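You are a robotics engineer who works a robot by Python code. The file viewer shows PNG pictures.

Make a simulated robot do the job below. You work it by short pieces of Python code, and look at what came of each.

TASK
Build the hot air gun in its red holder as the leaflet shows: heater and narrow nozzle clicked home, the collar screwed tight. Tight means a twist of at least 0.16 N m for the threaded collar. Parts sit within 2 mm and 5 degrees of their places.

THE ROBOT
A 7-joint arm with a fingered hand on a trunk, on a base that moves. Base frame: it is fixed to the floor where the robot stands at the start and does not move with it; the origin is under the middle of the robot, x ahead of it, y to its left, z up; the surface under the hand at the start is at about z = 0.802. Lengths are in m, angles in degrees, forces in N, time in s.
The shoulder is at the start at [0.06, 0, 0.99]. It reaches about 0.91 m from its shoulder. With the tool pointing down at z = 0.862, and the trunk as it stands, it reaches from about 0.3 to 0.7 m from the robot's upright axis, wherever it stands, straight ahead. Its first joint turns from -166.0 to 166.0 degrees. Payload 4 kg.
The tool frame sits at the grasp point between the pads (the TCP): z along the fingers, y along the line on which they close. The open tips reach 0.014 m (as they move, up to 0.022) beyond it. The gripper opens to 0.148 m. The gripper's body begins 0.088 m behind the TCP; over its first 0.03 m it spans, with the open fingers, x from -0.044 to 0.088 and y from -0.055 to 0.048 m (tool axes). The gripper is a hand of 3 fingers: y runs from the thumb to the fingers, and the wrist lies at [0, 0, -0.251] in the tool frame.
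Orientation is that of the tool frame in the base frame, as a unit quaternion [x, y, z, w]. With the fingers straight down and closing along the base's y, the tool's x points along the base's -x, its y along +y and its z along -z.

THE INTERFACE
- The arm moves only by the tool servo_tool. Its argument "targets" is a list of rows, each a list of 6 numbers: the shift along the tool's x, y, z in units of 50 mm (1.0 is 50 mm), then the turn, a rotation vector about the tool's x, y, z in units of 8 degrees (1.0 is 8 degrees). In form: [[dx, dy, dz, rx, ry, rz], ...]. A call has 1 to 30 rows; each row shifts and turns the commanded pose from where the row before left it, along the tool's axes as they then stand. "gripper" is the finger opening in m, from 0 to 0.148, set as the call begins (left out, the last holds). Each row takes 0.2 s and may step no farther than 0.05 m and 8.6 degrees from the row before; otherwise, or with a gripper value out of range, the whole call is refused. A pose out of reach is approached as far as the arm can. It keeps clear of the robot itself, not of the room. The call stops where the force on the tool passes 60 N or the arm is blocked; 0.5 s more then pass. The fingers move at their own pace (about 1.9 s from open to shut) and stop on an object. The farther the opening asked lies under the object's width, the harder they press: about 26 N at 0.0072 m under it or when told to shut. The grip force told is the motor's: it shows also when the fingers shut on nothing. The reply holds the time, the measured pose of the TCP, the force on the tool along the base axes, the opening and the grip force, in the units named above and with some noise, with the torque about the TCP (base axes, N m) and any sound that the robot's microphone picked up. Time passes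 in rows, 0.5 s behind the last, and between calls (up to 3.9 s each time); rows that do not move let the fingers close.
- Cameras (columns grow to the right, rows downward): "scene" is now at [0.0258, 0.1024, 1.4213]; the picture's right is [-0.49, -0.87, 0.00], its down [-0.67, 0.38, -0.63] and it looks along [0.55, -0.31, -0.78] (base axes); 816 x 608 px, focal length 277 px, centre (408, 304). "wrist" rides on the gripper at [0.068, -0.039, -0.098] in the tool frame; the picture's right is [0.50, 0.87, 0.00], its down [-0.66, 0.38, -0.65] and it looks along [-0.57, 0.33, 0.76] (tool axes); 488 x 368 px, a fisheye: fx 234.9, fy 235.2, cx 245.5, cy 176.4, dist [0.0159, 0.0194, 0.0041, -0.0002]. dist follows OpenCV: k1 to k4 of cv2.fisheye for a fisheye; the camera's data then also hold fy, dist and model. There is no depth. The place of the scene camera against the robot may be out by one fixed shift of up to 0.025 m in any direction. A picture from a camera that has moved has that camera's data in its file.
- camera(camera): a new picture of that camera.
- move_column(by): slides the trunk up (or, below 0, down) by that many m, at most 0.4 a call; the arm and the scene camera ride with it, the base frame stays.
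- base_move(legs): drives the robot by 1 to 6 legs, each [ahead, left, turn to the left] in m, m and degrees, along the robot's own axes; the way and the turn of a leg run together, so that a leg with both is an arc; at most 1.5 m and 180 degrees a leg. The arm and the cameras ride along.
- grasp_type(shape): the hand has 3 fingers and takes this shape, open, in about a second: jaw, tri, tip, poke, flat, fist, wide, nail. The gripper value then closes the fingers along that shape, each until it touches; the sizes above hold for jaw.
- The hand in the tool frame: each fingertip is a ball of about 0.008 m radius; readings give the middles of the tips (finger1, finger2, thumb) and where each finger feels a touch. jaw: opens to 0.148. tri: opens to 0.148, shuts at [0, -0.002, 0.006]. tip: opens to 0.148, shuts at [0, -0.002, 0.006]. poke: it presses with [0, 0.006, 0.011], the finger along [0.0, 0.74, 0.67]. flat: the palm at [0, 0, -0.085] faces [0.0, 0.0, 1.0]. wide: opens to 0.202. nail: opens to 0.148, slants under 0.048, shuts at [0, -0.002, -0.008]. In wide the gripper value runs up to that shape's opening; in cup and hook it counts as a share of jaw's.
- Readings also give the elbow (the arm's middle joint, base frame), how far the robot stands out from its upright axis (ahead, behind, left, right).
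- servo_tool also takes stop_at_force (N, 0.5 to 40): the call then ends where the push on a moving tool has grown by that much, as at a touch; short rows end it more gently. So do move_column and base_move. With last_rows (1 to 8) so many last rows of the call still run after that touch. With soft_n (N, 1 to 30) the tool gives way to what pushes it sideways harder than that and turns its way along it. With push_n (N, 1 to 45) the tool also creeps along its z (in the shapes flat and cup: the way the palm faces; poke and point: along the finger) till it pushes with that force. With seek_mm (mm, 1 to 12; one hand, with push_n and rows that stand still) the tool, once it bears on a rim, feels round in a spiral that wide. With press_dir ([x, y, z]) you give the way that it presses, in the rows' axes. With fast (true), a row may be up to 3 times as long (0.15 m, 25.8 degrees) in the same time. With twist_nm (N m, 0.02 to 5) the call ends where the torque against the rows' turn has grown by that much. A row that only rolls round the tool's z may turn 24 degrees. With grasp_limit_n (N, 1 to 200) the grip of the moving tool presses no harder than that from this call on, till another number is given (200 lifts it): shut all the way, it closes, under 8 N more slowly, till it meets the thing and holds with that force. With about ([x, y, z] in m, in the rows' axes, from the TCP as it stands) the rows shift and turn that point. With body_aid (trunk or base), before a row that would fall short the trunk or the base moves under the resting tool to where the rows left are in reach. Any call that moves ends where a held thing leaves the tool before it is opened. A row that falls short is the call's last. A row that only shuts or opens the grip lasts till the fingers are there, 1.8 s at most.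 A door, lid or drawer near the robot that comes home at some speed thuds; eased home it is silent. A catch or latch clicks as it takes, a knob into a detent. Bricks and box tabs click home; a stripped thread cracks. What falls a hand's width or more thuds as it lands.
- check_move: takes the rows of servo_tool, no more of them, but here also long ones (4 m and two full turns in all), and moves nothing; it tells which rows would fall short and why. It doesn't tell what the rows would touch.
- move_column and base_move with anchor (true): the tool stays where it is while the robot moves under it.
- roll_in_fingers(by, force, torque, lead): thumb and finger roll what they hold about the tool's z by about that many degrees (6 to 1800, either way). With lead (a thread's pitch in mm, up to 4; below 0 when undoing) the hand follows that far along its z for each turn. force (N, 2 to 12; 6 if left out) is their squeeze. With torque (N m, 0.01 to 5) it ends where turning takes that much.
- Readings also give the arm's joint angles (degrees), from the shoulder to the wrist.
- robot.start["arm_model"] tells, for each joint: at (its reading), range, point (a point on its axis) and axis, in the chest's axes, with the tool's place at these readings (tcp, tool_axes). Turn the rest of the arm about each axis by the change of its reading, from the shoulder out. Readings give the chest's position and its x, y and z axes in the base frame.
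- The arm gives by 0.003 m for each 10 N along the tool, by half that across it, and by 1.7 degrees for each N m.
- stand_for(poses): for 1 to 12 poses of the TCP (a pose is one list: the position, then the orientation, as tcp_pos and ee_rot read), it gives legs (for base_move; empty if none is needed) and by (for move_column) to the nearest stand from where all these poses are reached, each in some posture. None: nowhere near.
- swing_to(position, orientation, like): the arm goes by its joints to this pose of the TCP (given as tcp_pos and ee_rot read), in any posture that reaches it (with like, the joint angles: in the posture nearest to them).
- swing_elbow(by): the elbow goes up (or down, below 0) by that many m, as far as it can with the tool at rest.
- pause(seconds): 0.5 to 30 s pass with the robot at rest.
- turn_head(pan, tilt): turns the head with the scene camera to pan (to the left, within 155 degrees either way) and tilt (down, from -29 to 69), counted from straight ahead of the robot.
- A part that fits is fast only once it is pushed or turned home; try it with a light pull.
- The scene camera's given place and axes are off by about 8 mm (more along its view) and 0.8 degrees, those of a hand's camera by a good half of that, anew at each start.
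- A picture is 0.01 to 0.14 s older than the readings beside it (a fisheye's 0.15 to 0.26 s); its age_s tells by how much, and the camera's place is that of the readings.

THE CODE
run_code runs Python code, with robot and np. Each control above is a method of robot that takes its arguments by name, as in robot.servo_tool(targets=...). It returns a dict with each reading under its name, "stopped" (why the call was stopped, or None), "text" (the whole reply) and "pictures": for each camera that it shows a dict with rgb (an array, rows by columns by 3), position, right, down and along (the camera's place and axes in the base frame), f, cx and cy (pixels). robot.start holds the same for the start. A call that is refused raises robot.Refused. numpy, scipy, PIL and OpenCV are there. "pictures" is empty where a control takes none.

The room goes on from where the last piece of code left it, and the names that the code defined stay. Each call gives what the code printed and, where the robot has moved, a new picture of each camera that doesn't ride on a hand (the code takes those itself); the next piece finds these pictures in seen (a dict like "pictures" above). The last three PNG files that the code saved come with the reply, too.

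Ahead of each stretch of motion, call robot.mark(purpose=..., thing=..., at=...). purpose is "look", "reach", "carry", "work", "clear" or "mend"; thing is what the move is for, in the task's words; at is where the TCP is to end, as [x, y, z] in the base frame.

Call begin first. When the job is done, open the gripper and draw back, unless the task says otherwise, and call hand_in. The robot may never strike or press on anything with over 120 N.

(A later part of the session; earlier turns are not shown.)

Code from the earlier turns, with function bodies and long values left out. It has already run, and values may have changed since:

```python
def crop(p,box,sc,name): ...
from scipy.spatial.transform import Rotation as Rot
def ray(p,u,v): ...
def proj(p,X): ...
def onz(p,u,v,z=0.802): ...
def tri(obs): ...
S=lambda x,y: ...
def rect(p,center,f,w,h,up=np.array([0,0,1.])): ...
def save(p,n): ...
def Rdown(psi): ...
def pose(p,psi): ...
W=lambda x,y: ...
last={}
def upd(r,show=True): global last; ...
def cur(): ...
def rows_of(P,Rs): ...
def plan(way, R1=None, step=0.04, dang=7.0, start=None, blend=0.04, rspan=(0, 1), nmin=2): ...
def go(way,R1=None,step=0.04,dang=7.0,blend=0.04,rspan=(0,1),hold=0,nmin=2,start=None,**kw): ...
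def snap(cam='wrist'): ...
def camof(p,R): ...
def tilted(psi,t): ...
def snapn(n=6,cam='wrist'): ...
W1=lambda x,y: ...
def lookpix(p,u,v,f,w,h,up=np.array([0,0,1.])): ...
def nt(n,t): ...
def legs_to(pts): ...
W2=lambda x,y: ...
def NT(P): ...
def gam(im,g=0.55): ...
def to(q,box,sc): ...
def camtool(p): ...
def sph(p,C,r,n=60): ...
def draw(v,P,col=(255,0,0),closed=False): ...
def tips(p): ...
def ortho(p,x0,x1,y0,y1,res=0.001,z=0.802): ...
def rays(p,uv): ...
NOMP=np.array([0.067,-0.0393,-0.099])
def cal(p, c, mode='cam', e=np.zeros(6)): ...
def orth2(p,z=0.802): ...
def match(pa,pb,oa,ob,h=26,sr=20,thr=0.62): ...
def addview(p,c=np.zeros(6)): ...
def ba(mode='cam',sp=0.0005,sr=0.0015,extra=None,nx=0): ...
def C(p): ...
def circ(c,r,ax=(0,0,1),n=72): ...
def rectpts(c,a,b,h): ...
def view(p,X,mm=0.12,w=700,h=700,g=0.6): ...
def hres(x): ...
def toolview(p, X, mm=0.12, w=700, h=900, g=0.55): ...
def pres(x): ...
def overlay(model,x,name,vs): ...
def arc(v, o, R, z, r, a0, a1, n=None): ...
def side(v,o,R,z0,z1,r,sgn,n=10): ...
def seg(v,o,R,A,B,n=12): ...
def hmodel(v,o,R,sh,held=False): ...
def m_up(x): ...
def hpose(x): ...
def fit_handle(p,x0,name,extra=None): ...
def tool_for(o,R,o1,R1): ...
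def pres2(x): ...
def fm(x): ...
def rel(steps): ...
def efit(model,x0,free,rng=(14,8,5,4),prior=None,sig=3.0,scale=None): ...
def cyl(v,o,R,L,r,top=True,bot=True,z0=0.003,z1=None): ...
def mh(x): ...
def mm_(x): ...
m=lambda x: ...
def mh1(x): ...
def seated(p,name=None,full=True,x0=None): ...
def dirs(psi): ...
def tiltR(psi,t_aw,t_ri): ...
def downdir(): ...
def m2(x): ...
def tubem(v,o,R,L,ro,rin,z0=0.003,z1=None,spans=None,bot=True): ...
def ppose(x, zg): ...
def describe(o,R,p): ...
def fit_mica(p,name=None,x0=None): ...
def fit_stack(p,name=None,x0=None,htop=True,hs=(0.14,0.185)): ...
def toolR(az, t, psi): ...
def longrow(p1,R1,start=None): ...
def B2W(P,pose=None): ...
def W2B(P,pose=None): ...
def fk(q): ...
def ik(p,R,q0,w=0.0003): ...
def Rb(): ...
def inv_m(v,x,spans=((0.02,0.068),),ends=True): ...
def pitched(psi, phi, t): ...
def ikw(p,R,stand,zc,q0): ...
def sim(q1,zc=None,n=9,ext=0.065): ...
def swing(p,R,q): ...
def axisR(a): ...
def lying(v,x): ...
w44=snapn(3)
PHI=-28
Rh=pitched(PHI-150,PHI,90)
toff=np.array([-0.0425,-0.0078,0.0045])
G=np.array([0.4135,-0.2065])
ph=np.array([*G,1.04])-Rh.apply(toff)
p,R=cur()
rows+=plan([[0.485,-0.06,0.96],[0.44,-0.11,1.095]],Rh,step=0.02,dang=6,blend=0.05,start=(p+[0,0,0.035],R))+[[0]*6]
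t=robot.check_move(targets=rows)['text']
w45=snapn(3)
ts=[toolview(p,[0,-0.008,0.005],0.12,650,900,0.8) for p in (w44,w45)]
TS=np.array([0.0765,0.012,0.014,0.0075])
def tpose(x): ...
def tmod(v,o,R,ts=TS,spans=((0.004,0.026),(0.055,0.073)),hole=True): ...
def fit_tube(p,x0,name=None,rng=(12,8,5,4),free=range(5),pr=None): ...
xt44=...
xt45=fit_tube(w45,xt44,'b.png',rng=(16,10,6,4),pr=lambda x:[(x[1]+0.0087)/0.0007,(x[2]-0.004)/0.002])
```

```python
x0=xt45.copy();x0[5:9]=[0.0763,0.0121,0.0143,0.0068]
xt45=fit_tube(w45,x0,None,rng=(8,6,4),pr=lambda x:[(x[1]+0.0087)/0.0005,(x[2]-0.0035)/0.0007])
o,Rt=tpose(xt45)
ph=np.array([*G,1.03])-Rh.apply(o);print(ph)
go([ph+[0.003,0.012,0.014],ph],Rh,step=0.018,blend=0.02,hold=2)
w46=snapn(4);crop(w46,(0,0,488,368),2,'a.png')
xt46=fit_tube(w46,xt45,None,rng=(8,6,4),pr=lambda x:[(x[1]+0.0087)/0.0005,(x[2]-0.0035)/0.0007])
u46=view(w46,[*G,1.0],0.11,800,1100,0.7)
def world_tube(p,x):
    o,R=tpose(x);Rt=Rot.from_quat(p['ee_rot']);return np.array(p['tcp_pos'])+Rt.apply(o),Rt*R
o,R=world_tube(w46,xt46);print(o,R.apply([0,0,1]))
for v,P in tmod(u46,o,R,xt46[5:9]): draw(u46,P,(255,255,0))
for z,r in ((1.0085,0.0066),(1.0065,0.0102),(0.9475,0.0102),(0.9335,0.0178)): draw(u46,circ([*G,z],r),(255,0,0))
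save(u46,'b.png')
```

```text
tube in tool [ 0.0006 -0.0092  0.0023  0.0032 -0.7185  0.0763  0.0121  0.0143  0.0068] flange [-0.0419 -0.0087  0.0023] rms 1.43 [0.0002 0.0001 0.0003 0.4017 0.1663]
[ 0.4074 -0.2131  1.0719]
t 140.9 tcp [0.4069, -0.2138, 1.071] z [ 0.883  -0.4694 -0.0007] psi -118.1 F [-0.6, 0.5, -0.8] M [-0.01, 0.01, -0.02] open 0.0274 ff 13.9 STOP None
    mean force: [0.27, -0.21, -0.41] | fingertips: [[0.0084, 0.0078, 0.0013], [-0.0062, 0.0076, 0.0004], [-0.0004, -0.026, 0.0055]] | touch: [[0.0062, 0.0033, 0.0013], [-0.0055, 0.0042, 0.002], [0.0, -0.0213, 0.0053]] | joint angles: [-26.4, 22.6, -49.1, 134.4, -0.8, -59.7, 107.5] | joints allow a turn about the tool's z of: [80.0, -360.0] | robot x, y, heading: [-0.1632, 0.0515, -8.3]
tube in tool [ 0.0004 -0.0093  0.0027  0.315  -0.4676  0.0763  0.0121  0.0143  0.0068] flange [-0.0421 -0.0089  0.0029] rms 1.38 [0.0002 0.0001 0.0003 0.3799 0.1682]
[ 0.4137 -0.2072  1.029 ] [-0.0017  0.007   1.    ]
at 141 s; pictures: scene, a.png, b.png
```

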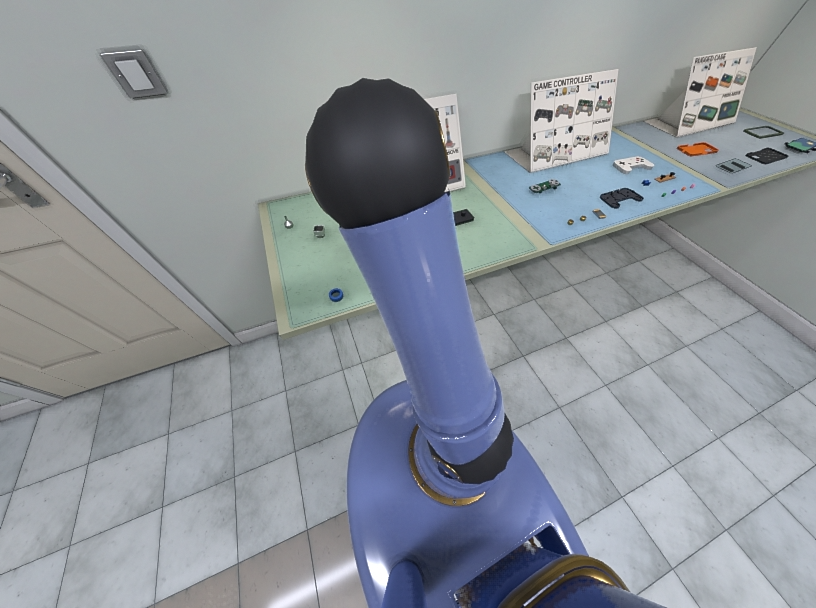

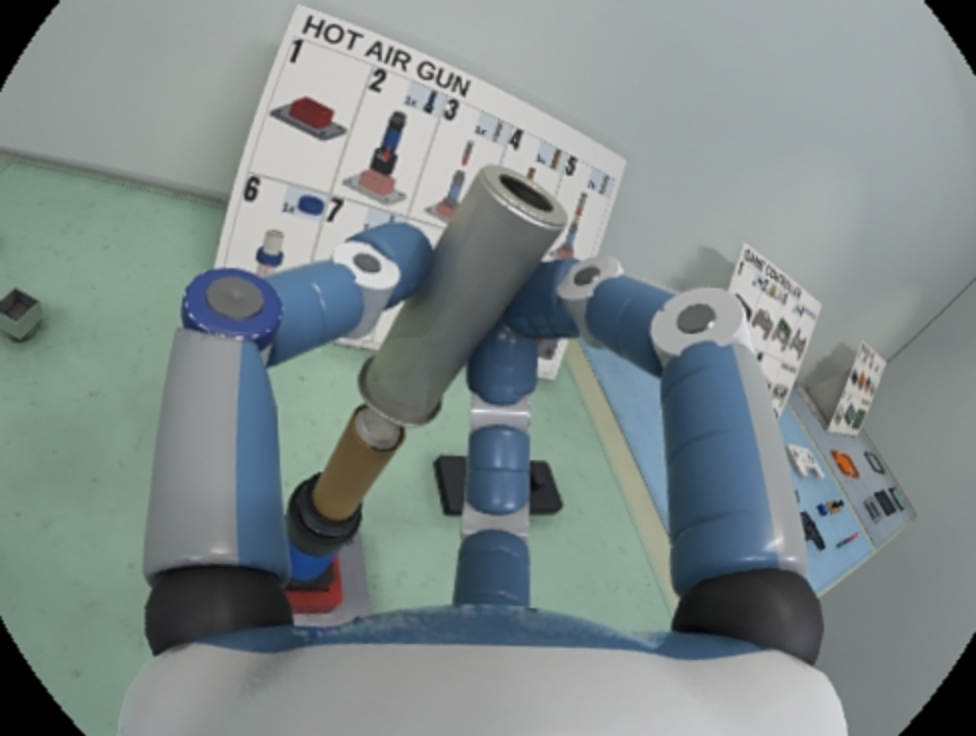

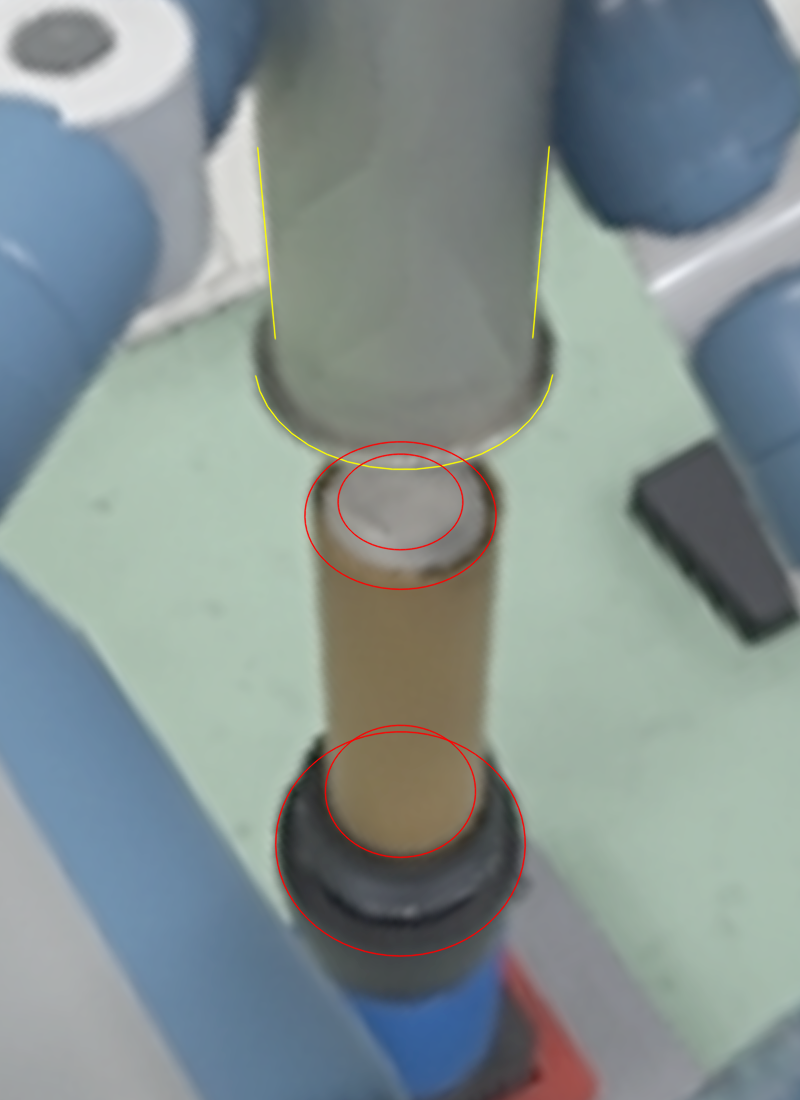

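```python
aw,ri=dirs(-44)
d=0.0005*aw+0.0002*ri
rows=rel([d+[0,0,-0.005],[0,0,-0.005],[0,0,-0.005]]+[[0,0,-0.002]]*7+[[0,0,-0.005]]*10+[[0,0,-0.002]]*4)
upd(robot.servo_tool(targets=rows,stop_at_force=2.5))
w47=snapn(4)
xt47=fit_tube(w47,xt46,None,rng=(8,6,4),pr=lambda x:[(x[1]+0.0087)/0.0005,(x[2]-0.0035)/0.0007])
o,R=world_tube(w47,xt47);print(o,R.apply([0,0,1]))
u47=view(w47,o,0.09,800,1000,0.7)
for v,P in tmod(u47,o,R,xt47[5:9]): draw(u47,P,(255,255,0))
for z,r in ((0.9475,0.0102),(0.9335,0.0178)): draw(u47,circ([*G,z],r),(255,0,0))
save(u47,'b.png')
```

```text
t 143.1 tcp [0.4068, -0.2136, 1.0507] z [ 0.883  -0.4694 -0.0007] psi -118.1 F [0.1, 0.0, 1.9] M [-0.02, -0.03, 0.02] open 0.0279 ff 14.1 STOP stopped in row 8: the force on the tool changed by as much as was asked; the commanded pose now lies on the row's line, as far along as the tool got
    fingertips: [[0.0087, 0.0072, 0.0012], [-0.0059, 0.0087, 0.0008], [-0.0004, -0.026, 0.0055]] | touch: [[0.0071, 0.0035, 0.0019], [-0.0051, 0.0031, 0.0015], [0.0002, -0.021, 0.0042]] | joint angles: [-24.4, 26.8, -47.1, 134.8, 0.3, -63.6, 109.3] | joints allow a turn about the tool's z of: [80.0, -360.0] | robot x, y, heading: [-0.1632, 0.0515, -8.3] | stopped in row 8: the force on the tool changed by as much as was asked; the commanded pose now lies on the row's line, as far along as the tool got
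tube in tool [ 0.0006 -0.0093  0.0033 -2.2821 -1.3001  0.0763  0.0121  0.0143  0.0068] flange [-0.0419 -0.0084  0.0016] rms 1.16 [0.0002 0.0001 0.0004 0.4544 0.222 ]
[ 0.4121 -0.2068  1.0088] [ 0.0451 -0.0014  0.999 ]
at 143 s; pictures: scene, b.png
```

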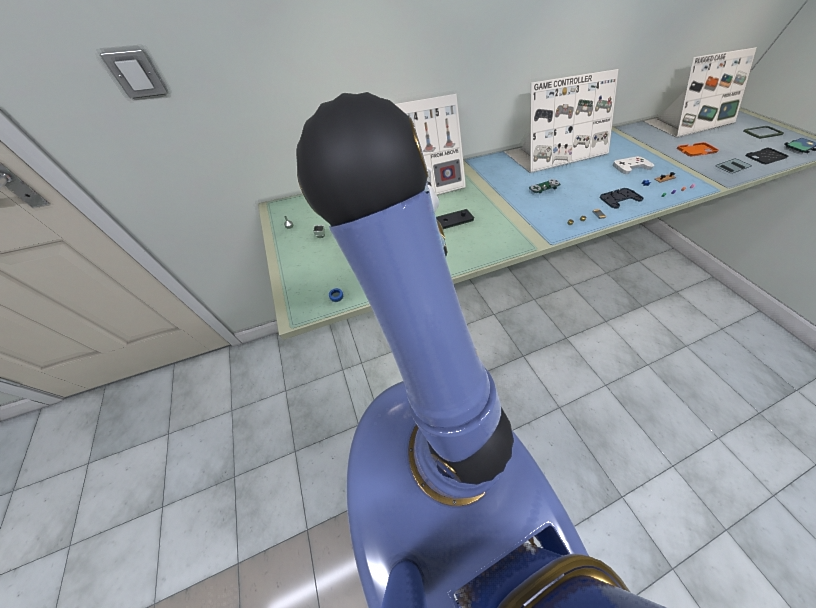

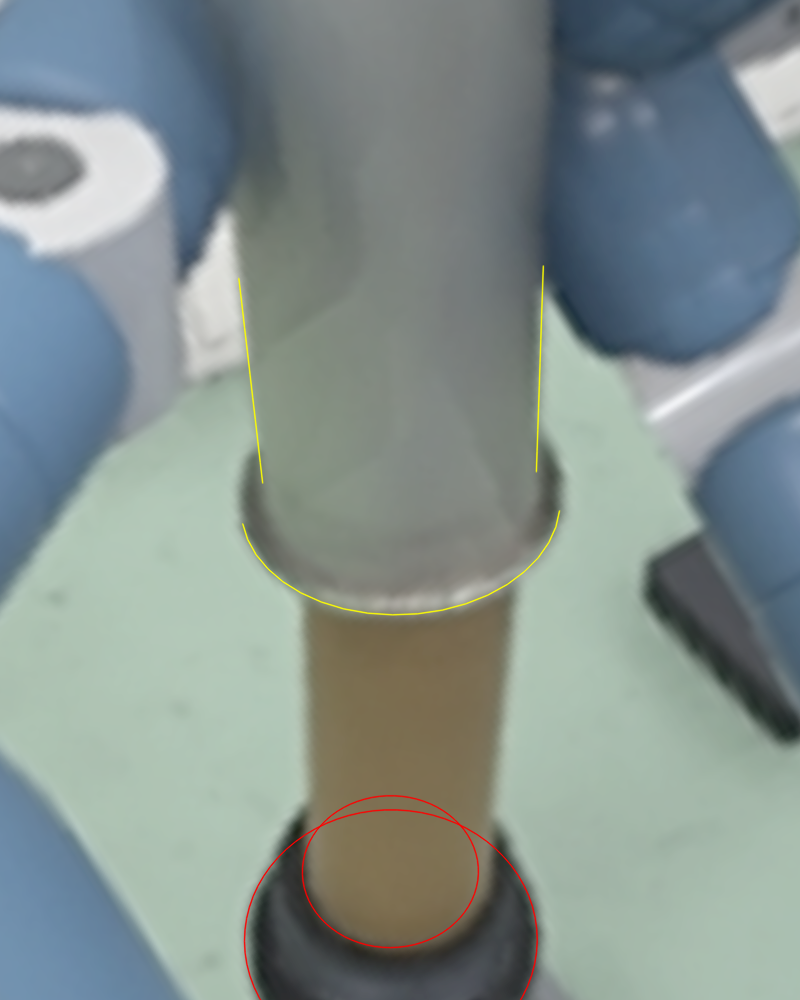

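```python
ax=R.apply([0,0,1]);D=Rot.align_vectors([[0,0,1.]],[ax])[0];D=Rot.from_rotvec(D.as_rotvec()*0.9)
p,Rt=cur();pa=o+D.apply(p-o)+0.0006*ri+[0,0,0.0015];Ra=D*Rt
P=[p,p+[0,0,0.0015],pa,pa]+[pa-[0,0,z] for z in np.arange(0.0015,0.016,0.0015)]
Rs=[Rt,Rt]+[Ra]*(len(P)-2)
upd(robot.servo_tool(targets=rows_of(P,Rs)[:3]))
w48=snapn(3)
xt48=fit_tube(w48,xt47,None,rng=(8,6,4),pr=lambda x:[(x[1]+0.0087)/0.0005,(x[2]-0.0035)/0.0007])
o,R=world_tube(w48,xt48);print(o,R.apply([0,0,1]))
u48=view(w48,o,0.09,800,1100,0.7)
def mica_seated(u,x): 
    Rm=Rot.from_rotvec([x[3],x[4],0],degrees=True);oo=np.array(x[:3])
    return [side(u,oo,Rm,0.004,0.042,x[5],1,14),side(u,oo,Rm,0.004,0.042,x[5],-1,14),arc(u,oo,Rm,0,x[5],-70,70)]
xs=efit(lambda x:mica_seated(u48,x),[G[0]-0.0005,G[1]-0.0005,0.9475,0,0,0.0103],range(6),rng=(14,8,5),scale=[.001]*3+[1,1,.001],prior=lambda x:[(x[2]-0.9475)/0.0007,x[3]/0.7,x[4]/0.7,(x[5]-0.0103)/0.0002])
mt=np.array(xs[:3])+Rot.from_rotvec([xs[3],xs[4],0],degrees=True).apply([0,0,0.061]);print(xs,efit.sd,'mica top',mt,'mica-flange away %.1f right %.1f'%((mt-o)@aw*1e3,(mt-o)@ri*1e3))
overlay(lambda x:mica_seated(u48,x)+tmod(u48,o,R,xt48[5:9]),xs,'b.png',[u48])
```

```text
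t 144.0 tcp [0.4051, -0.2139, 1.05] z [ 0.881  -0.4721  0.0322] psi -114.9 F [-0.3, -0.5, -0.8] M [-0.01, 0.0, 0.01] open 0.0279 ff 13.9 STOP None
    fingertips: [[0.0079, 0.008, 0.0017], [-0.0059, 0.0075, 0.0003], [-0.0004, -0.026, 0.0055]] | touch: [[0.0078, 0.0024, 0.0016], [-0.0051, 0.0022, 0.0016], [0.0004, -0.0211, 0.0054]] | joint angles: [-23.5, 28.0, -46.5, 135.3, 1.1, -67.1, 110.4] | joints allow a turn about the tool's z of: [80.0, -360.0] | robot x, y, heading: [-0.1632, 0.0515, -8.3]
tube in tool [ 0.0005 -0.0096  0.0028 -1.3402 -1.039   0.0763  0.0121  0.0143  0.0068] flange [-0.042  -0.0088  0.0018] rms 1.35 [0.0002 0.0001 0.0003 0.3958 0.1681]
[ 0.4124 -0.207   1.0083] [-0.0072  0.0053  1.    ]
[ 0.4125 -0.2052  0.9473  0.2415  0.1555  0.0101] [0.0004 0.0003 0.0007 0.5179 0.5563 0.0001] mica top [ 0.4127 -0.2054  1.0083] mica-flange away -0.9 right -1.4
at 144 s; pictures: scene, b.png
```

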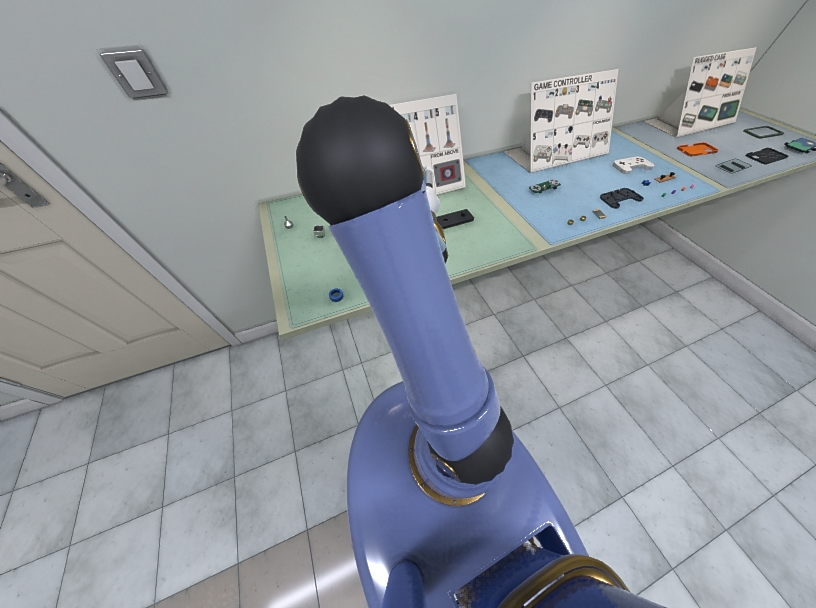

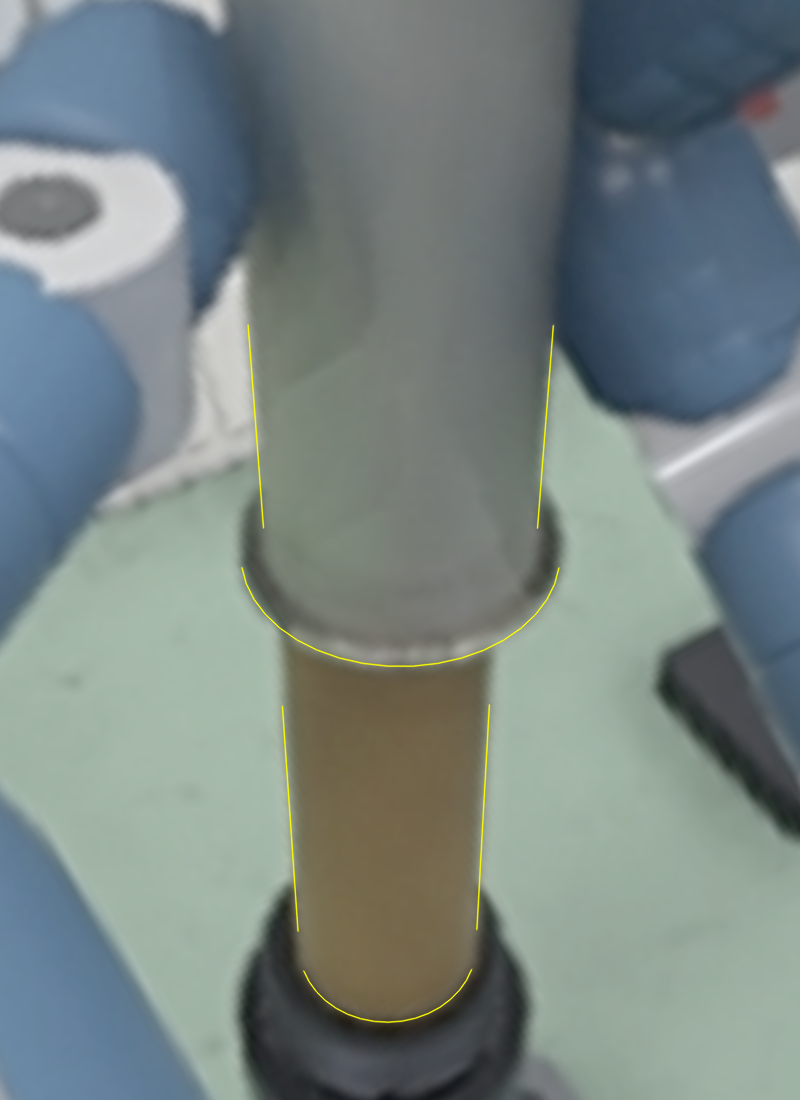

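```python
d=-0.0008*aw-0.0011*ri
rows=rel([d+[0,0,0.0003],[0,0,0]]+[[0,0,-0.0015]]*6+[[0,0,-0.005]]*9+[[0,0,-0.002]]*6)
upd(robot.servo_tool(targets=rows,stop_at_force=3))
def look_tube(p,xt,name='b.png',top=0.042):
    xt=fit_tube(p,xt,None,rng=(10,6,4),pr=lambda x:[(x[1]+0.009)/0.0005,(x[2]-0.0035)/0.0007])
    o,R=world_tube(p,xt);print('flange',o,R.apply([0,0,1]))
    u=view(p,o,0.09,800,1100,0.7)
    if o[2]>1.0:
        xs=efit(lambda x:mica_seated(u,x),[G[0]-0.001,G[1]+0.0005,0.9475,0,0,0.0102],range(6),rng=(16,8,5),scale=[.001]*3+[1,1,.001],prior=lambda x:[(x[2]-0.9475)/0.0007,x[3]/0.7,x[4]/0.7,(x[5]-0.0102)/0.0002])
        mt=np.array(xs[:3])+Rot.from_rotvec([xs[3],xs[4],0],degrees=True).apply([0,0,0.061]);print(xs,'mica-flange away %.1f right %.1f'%((mt-o)@aw*1e3,(mt-o)@ri*1e3))
        overlay(lambda x:mica_seated(u,x)+tmod(u,o,R,xt[5:9]),xs,name,[u])
    else: overlay(lambda x:tmod(u,o,R,xt[5:9]),None,name,[u])
    return xt,o,R
w49=snapn(3);xt49,o,R=look_tube(w49,xt48)
```

```text
t 145.6 tcp [0.4064, -0.2126, 1.0503] z [ 0.8811 -0.4718  0.0336] psi -114.7 F [-0.4, -0.2, 2.0] M [-0.03, 0.0, 0.01] open 0.0275 ff 13.9 STOP stopped in row 5: the force on the tool changed by as much as was asked; the commanded pose now lies on the row's line, as far along as the tool got
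    fingertips: [[0.0079, 0.0082, 0.0011], [-0.0059, 0.0075, 0.0003], [-0.0004, -0.026, 0.0055]] | touch: [[0.0071, 0.0039, 0.0024], [-0.0051, 0.0035, 0.0026], [-0.0001, -0.0206, 0.0055]] | joint angles: [-23.5, 28.3, -46.1, 135.3, 1.5, -67.3, 110.3] | joints allow a turn about the tool's z of: [80.0, -360.0] | robot x, y, heading: [-0.1632, 0.0515, -8.3] | stopped in row 5: the force on the tool changed by as much as was asked; the commanded pose now lies on the row's line, as far along as the tool got
tube in tool [ 0.0007 -0.0097  0.003  -1.9564 -1.1001  0.0763  0.0121  0.0143  0.0068] flange [-0.0417 -0.0088  0.0015] rms 1.27 [0.0002 0.0001 0.0003 0.3996 0.1691]
flange [ 0.4135 -0.2055  1.0088] [0.0014 0.0015 1.    ]
[ 0.4132 -0.2063  0.9474  0.3748 -0.0607  0.0101] mica-flange away 0.5 right 1.0
at 146 s; pictures: scene, b.png
```

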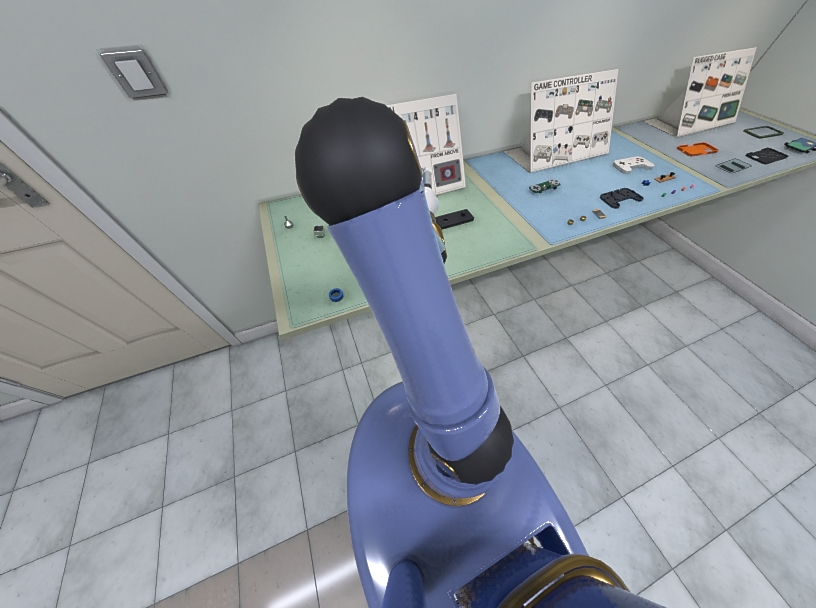

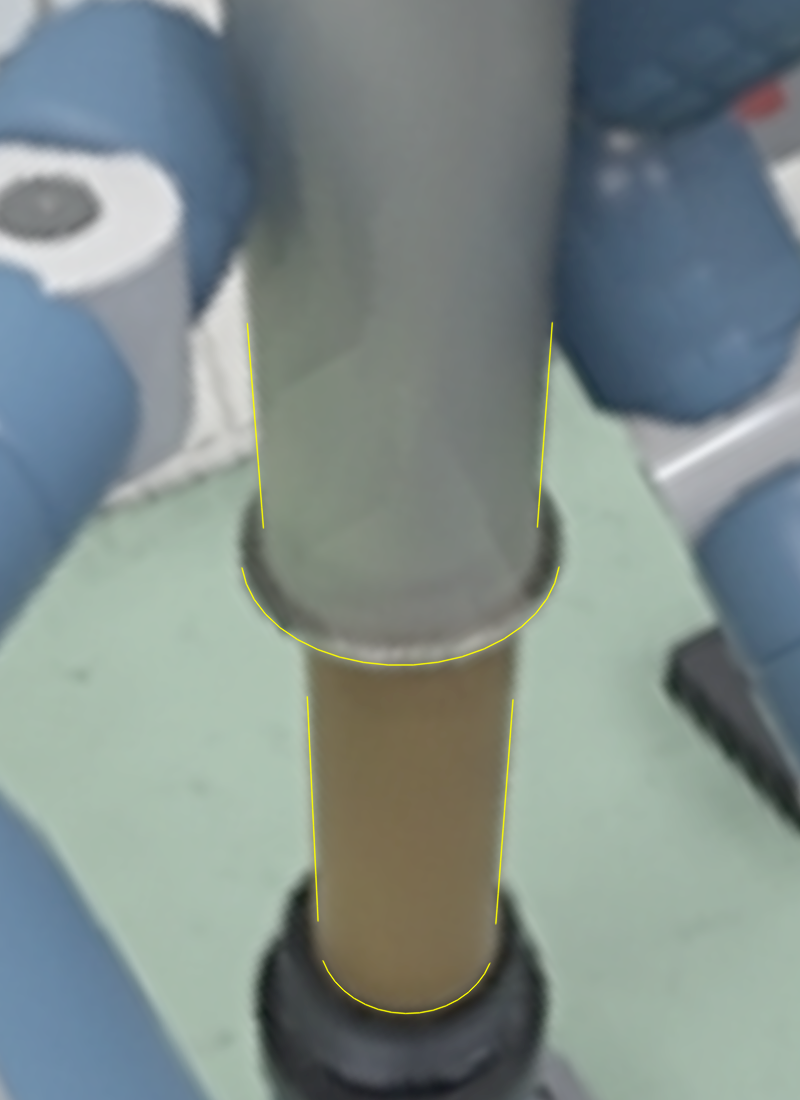

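```python
d=0.0005*aw+0.0011*ri
rows=rel([[0,0,0.0025],d+[0,0,0.0005],[0,0,-0.001]]+[[0,0,-0.0015]]*6+[[0,0,-0.005]]*9+[[0,0,-0.002]]*7)
upd(robot.servo_tool(targets=rows[:2]))
upd(robot.servo_tool(targets=rows[2:],stop_at_force=3))
w50=snapn(3);xt50,o,R=look_tube(w50,xt49)
```

```text
t 146.4 tcp [0.4064, -0.2152, 1.0525] z [ 0.8817 -0.4706  0.0339] psi -114.6 F [0.1, -0.3, -0.3] M [0.01, -0.03, 0.02] open 0.0274 ff 13.7 STOP None
    fingertips: [[0.007, 0.0086, 0.0008], [-0.0059, 0.0075, 0.0003], [-0.0004, -0.026, 0.0055]] | touch: [[0.0056, 0.0029, 0.0023], [-0.0044, 0.0035, 0.0017], [-0.0009, -0.0215, 0.0053]] | joint angles: [-23.5, 27.6, -46.4, 135.3, 1.1, -66.8, 110.1] | joints allow a turn about the tool's z of: [80.0, -360.0] | robot x, y, heading: [-0.1632, 0.0515, -8.3]
t 151.5 tcp [0.4051, -0.2141, 0.9872] z [ 0.8811 -0.4718  0.0336] psi -114.7 F [0.4, -0.5, 1.9] M [0.03, -0.03, -0.01] open 0.0272 ff 14.0 STOP stopped in row 23: the force on the tool changed by as much as was asked; the commanded pose now lies on the row's line, as far along as the tool got
    fingertips: [[0.0079, 0.0078, 0.0016], [-0.005, 0.0078, 0.0016], [0.0007, -0.025, 0.0067]] | touch: [[0.006, 0.0044, 0.0018], [-0.0041, 0.0038, 0.0005], [0.0002, -0.0205, 0.0047]] | joint angles: [-19.3, 40.5, -41.3, 135.0, 5.8, -77.2, 115.0] | joints allow a turn about the tool's z of: [190.0, -360.0] | robot x, y, heading: [-0.1632, 0.0515, -8.3] | stopped in row 23: the force on the tool changed by as much as was asked; the commanded pose now lies on the row's line, as far along as the tool got
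tube in tool [ 0.0008 -0.0094  0.0027 -2.3795 -0.6692  0.0763  0.0121  0.0143  0.0068] flange [-0.0417 -0.0089  0.0009] rms 1.27 [0.0002 0.0001 0.0004 0.418  0.1667]
flange [ 0.4116 -0.2067  0.9458] [ 0.0044 -0.0086  1.    ]
at 152 s; pictures: scene, b.png
```

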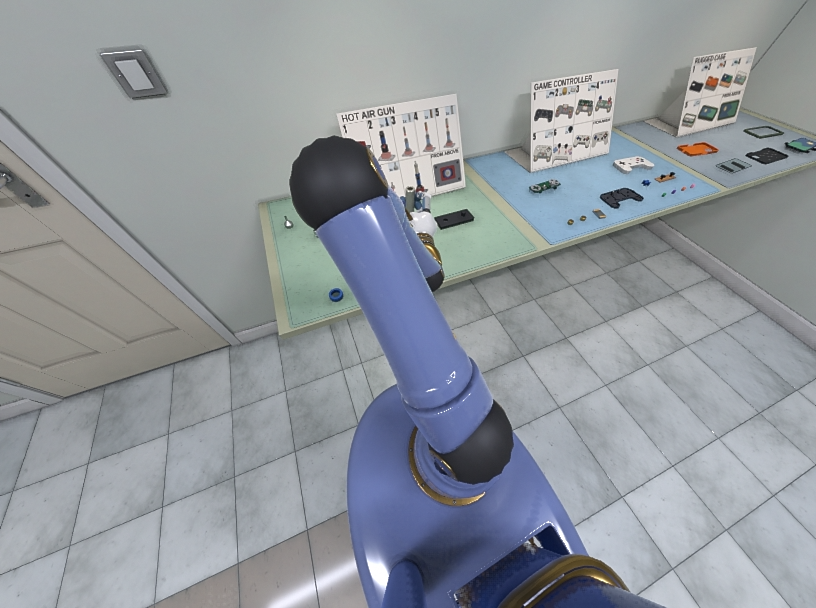

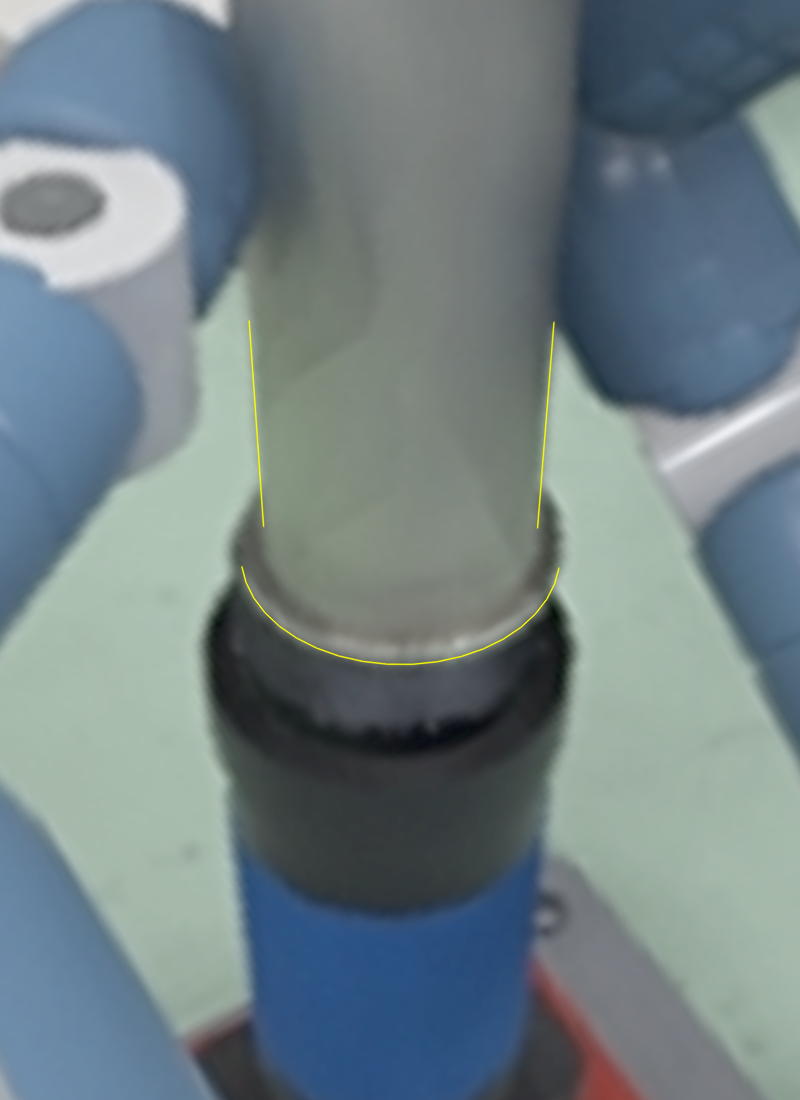

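```python
p,R=cur();zt=R.apply([0,0,1])
robot.mark(purpose='clear',thing='steel tube',at=[float(x) for x in p-0.06*zt])
upd(robot.servo_tool(targets=[[0]*6],gripper=0.068,grasp_limit_n=200))
w51=snapn(3);save(view(w51,[*G,0.975],0.13,800,1000,0.7),'a.png')
CO=np.array([0.3795,0.0576])
stand1=(0.0,0.06,-5)
relc=W2B([*CO,0.865],stand1);print(relc)
pc=B2W(relc)
psi_c=50
Rc=Rb()*Rot.from_euler('z',5,degrees=True)*Rdown(psi_c)
print(pc,cur()[0])
pm=p-0.05*zt+[0,0,0.0]
for R1 in (Rc,):
    rows=plan([pm,[0.33,-0.10,1.0],[pc[0]+0.02,pc[1]-0.02,0.92],pc],R1,step=0.022,dang=8,blend=0.04,rspan=(0.15,1))
    print(len(rows),np.degrees((R.inv()*R1).magnitude()))
    try: print(robot.check_move(targets=rows[:30])['text'])
    except Exception as e: print(e)
```

```text
t 152.9 tcp [0.405, -0.2141, 0.9869] z [ 0.8817 -0.4706  0.0339] psi -114.6 F [0.0, 0.2, -0.1] M [-0.03, -0.01, -0.02] open 0.068 ff 0.0 STOP None
    mean force: [0.37, -0.01, 0.47] | fingertips: [[0.0342, 0.0213, 0.0058], [-0.0346, 0.0191, 0.0065], [0.0001, -0.0429, 0.0063]] | joint angles: [-19.3, 40.5, -41.3, 135.0, 5.8, -77.2, 114.9] | joints allow a turn about the tool's z of: [190.0, -360.0] | robot x, y, heading: [-0.1632, 0.0515, -8.3]
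[0.3783 0.0307 0.865 ]
[0.2155 0.0273 0.865 ] [ 0.405  -0.2141  0.9869]
24 148.57852938377775
every row is in reach
fingertips at the last pose, as now bent (base frame): [[0.177, 0.038, 0.86], [0.244, 0.058, 0.86], [0.229, -0.013, 0.86]]
at 153 s; pictures: scene, a.png
```

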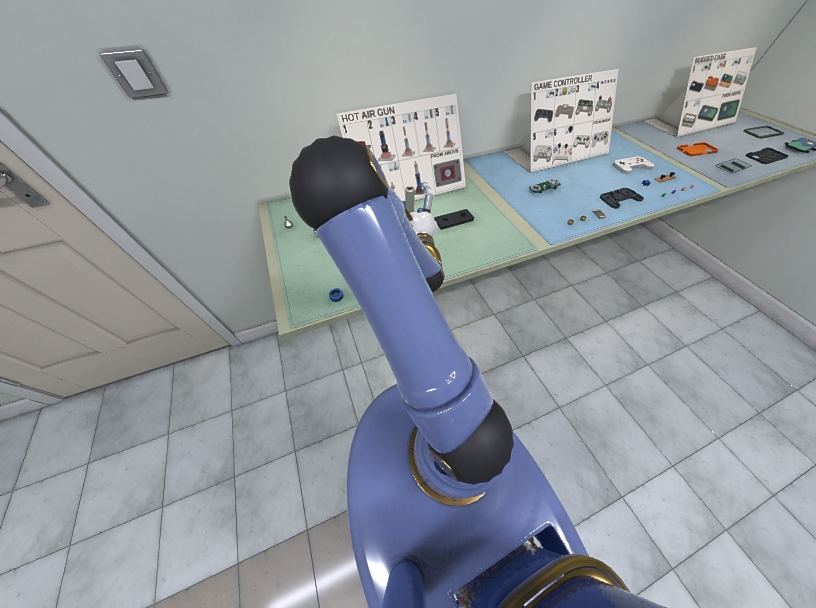

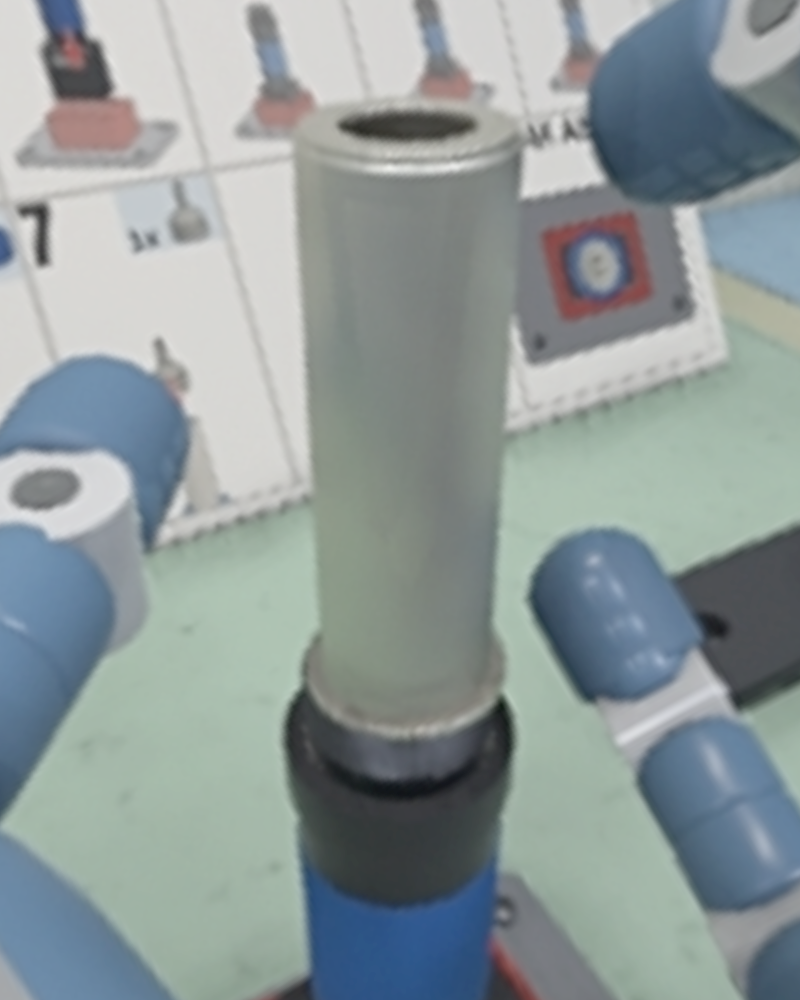

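```python
pm=p-0.045*zt;pn=np.array([0.365,-0.10,1.01])
rows=plan([pm,pn],R,step=0.02,blend=0.02)
print(robot.check_move(targets=rows)['text'])
st=last['robot x, y, heading'];zc=last['chest position'][2]
qn,e,_,_=ikw(pn,R,st,zc,last['joint angles']);print(qn.round(0),e)
pc=B2W(W2B([*CO,0.87],stand1))
qc,e,_,_=ikw(pc,Rc,st,zc,[-10,10,-10,125,5,45,-115]);print(qc.round(0),e)
for s_ in np.linspace(0,1,11):
    pp,RR,pts=fk(qn+(qc-qn)*s_);P=B2W(pp+[0,0,zc]);cam=B2W(pp+RR.apply(NOMP)+[0,0,zc])
    print(round(s_,1),P.round(3),'to gun %.3f'%np.linalg.norm(P[:2]-G),'cam',cam.round(3),'%.3f'%np.linalg.norm(cam[:2]-G))
```

```text
would fall short: row 6, 7, 8 (row 6: joint 4 at its end (1 is at the shoulder); short by 0.009 m and 0.0 degrees; the last pose is in reach with the trunk moved by -0.1 m; with body_aid the robot looks for a place from which the rows are in reach)
fingertips at the last pose, as now bent (base frame): [[0.359, -0.121, 1.046], [0.362, -0.121, 0.976], [0.391, -0.065, 1.012]]
[-32.  27. -31. 147.  25. -78. 100.] 0.07436126121731143
[ -13.    9.   -8.  132.    2.   39. -111.] 4.297005721337925e-05
0.0 [ 0.372 -0.101  1.009] to gun 0.114 cam [ 0.301 -0.019  1.074] 0.219
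0.1 [ 0.381 -0.094  0.973] to gun 0.117 cam [ 0.327 -0.     1.038] 0.223
0.2 [ 0.384 -0.081  0.939] to gun 0.129 cam [0.338 0.02  0.998] 0.239
0.3 [ 0.381 -0.065  0.91 ] to gun 0.145 cam [0.332 0.04  0.959] 0.260
0.4 [ 0.371 -0.046  0.886] to gun 0.166 cam [0.31  0.056 0.927] 0.282
0.5 [ 0.356 -0.027  0.868] to gun 0.188 cam [0.277 0.062 0.907] 0.301
0.6 [ 0.336 -0.009  0.856] to gun 0.212 cam [0.239 0.058 0.9  ] 0.317
0.7 [0.31  0.006 0.85 ] to gun 0.236 cam [0.204 0.043 0.906] 0.325
0.8 [0.281 0.017 0.85 ] to gun 0.260 cam [0.178 0.02  0.922] 0.327
0.9 [0.249 0.024 0.857] to gun 0.283 cam [ 0.164 -0.006  0.945] 0.320
1.0 [0.216 0.027 0.87 ] to gun 0.306 cam [ 0.163 -0.03   0.969] 0.307
at 153 s; pictures: scene
```

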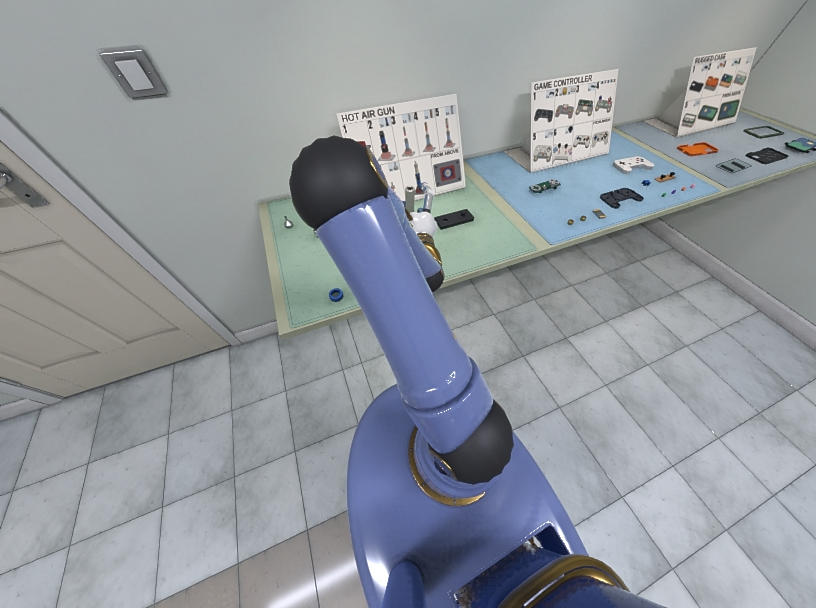

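```python
p,R=cur();pm=p-0.045*zt;pn=np.array([0.385,-0.095,1.01]);Rn=pitched(PHI-150,PHI,72)
rows=plan([pm,pn],Rn,step=0.02,blend=0.015,rspan=(0.3,1))
t=robot.check_move(targets=rows)['text'];print(t);assert t.startswith('every')
upd(robot.servo_tool(targets=rows))
pc=B2W(W2B([*CO,0.885],stand1))
qc,e,_,_=ikw(pc,Rc,st,zc,qc)
qn=np.array(last['joint angles']);mn=9
for s_ in np.linspace(0,1,21):
    pp,RR,pts=fk(qn+(qc-qn)*s_);P=B2W(pp+[0,0,zc]);mn=min(mn,np.linalg.norm(P[:2]-G));assert P[2]>0.86
print('nearest to gun',mn);assert mn>0.105
robot.mark(purpose='reach',thing='collar',at=[*CO,0.818])
swing(pc,Rc,qc)
assert not last['stopped']
upd(robot.move_column(by=0.07))
upd(robot.base_move(legs=legs_to([stand1])))
w52=snapn(4);crop(w52,(0,0,488,368),2,'a.png')
```

```text
every row is in reach
fingertips at the last pose, as now bent (base frame): [[0.39, -0.121, 1.042], [0.371, -0.111, 0.976], [0.41, -0.06, 1.009]]
t 155.3 tcp [0.3846, -0.094, 1.0119] z [ 0.8372 -0.4517 -0.3084] psi -146.5 F [-0.7, 0.7, 0.2] M [0.01, 0.01, 0.04] open 0.0678 ff 0.1 STOP None
    fingertips: [[0.0357, 0.0205, 0.0065], [-0.0363, 0.0207, 0.0058], [0.0005, -0.0418, 0.006]] | joint angles: [-44.3, 10.1, -43.6, 141.8, 27.2, -41.0, 82.5] | joints allow a turn about the tool's z of: [90.0, -360.0] | robot x, y, heading: [-0.1632, 0.0515, -8.3]
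nearest to gun 0.11559773295595105
t 158.9 tcp [0.2164, 0.0267, 0.8853] z [-0.002  -0.0003 -1.    ] psi 47.0 F [1.0, 0.4, 0.5] M [-0.01, 0.02, 0.04] open 0.0677 ff 0.0 STOP None
    fingertips: [[0.0357, 0.0205, 0.0065], [-0.0363, 0.0207, 0.0058], [0.0005, -0.0418, 0.006]] | joint angles: [-14.3, 6.3, -9.3, 131.4, 1.4, 42.5, -111.4] | robot x, y, heading: [-0.1632, 0.0515, -8.3]
t 160.3 tcp [0.2158, 0.0263, 0.9549] z [ 0.  0. -1.] psi 46.9 F [0.2, -0.2, 0.1] M [0.0, 0.01, 0.01] open 0.0677 ff 0.0 STOP None
    fingertips: [[0.0357, 0.0205, 0.0065], [-0.0363, 0.0207, 0.0058], [0.0005, -0.0418, 0.006]] | joint angles: [-12.4, 6.2, -7.4, 131.6, 1.1, 42.3, -111.1] | robot x, y, heading: [-0.1632, 0.0515, -8.3]
t 162.2 tcp [0.3783, 0.0575, 0.9555] z [-0.0016 -0.0023 -1.    ] psi 50.1 F [-0.2, 0.1, -0.4] M [0.02, 0.0, -0.02] open 0.0677 ff 0.1 STOP None
    fingertips: [[0.0357, 0.0205, 0.0065], [-0.0363, 0.0207, 0.0058], [0.0005, -0.0418, 0.006]] | joint angles: [-12.4, 6.1, -7.4, 131.5, 1.1, 42.4, -111.1] | robot x, y, heading: [0.0049, 0.06, -5.3]
at 162 s; pictures: scene, a.png
```

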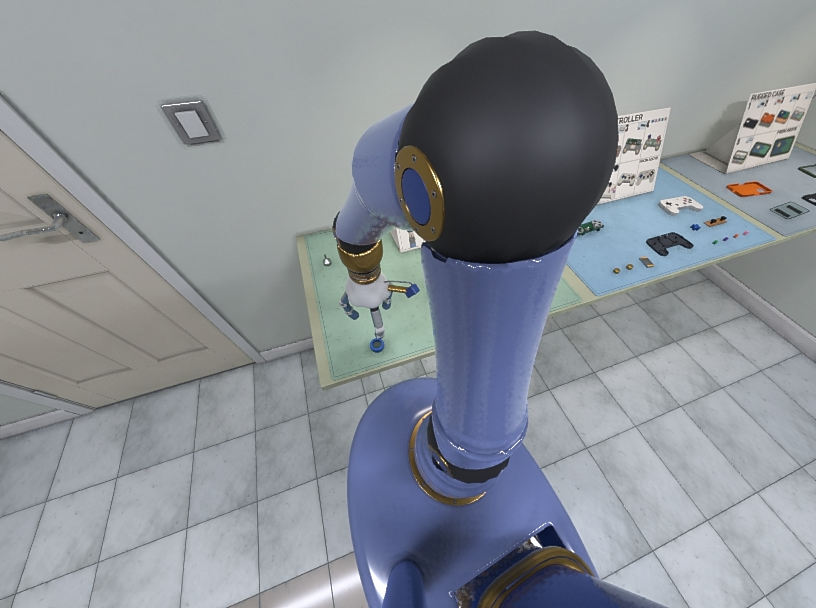

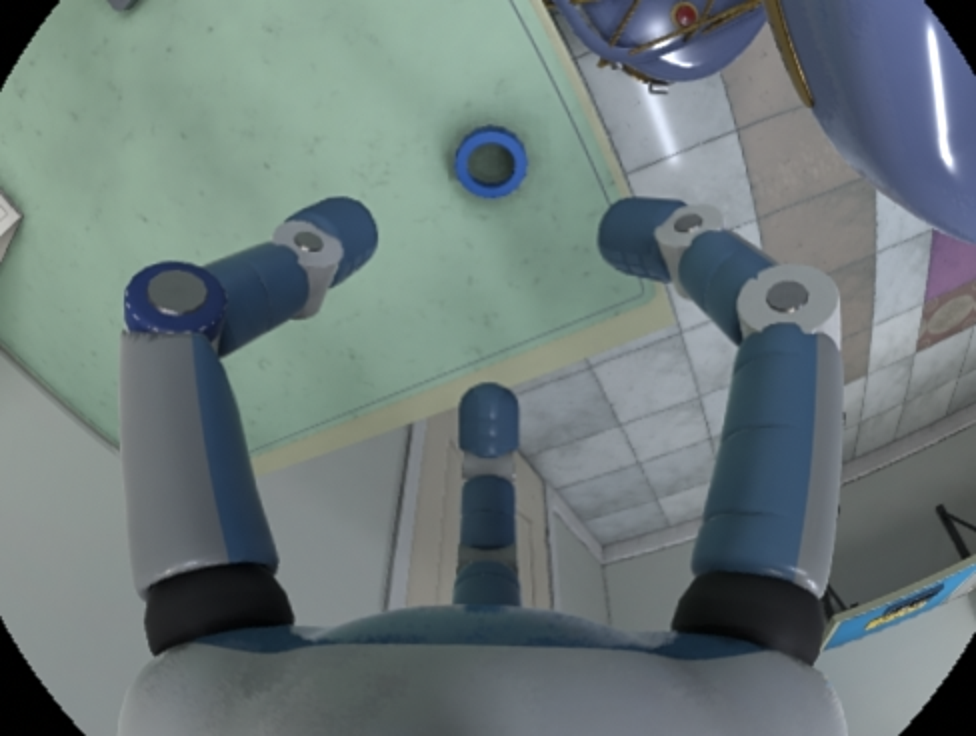

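```python
go([[*CO,0.852]],Rdown(50),step=0.018,hold=2,gripper=0.058,grasp_limit_n=7)
w53=snapn(4)
u52=view(w52,[*CO,0.81],0.1,600,700,0.7);u53=view(w53,[*CO,0.81],0.08,800,700,0.7)
save(np.hstack([u52['rgb'],u53['rgb']]),'a.png')
```

```text
t 164.3 tcp [0.3794, 0.0562, 0.8517] z [ 0.  0. -1.] psi 50.1 F [0.4, 0.7, -0.5] M [0.04, 0.04, -0.01] open 0.0562 ff 0.0 STOP None
    mean force: [-0.07, 0.24, -0.18] | fingertips: [[0.0316, 0.0182, 0.0057], [-0.0321, 0.0184, 0.0057], [-0.0005, -0.0368, 0.0066]] | joint angles: [-9.6, 22.2, -4.8, 135.3, 4.6, 22.7, -114.3] | joints allow a turn about the tool's z of: [350.0, -120.0] | robot x, y, heading: [0.0045, 0.06, -5.3]
at 164 s; pictures: scene, a.png
```

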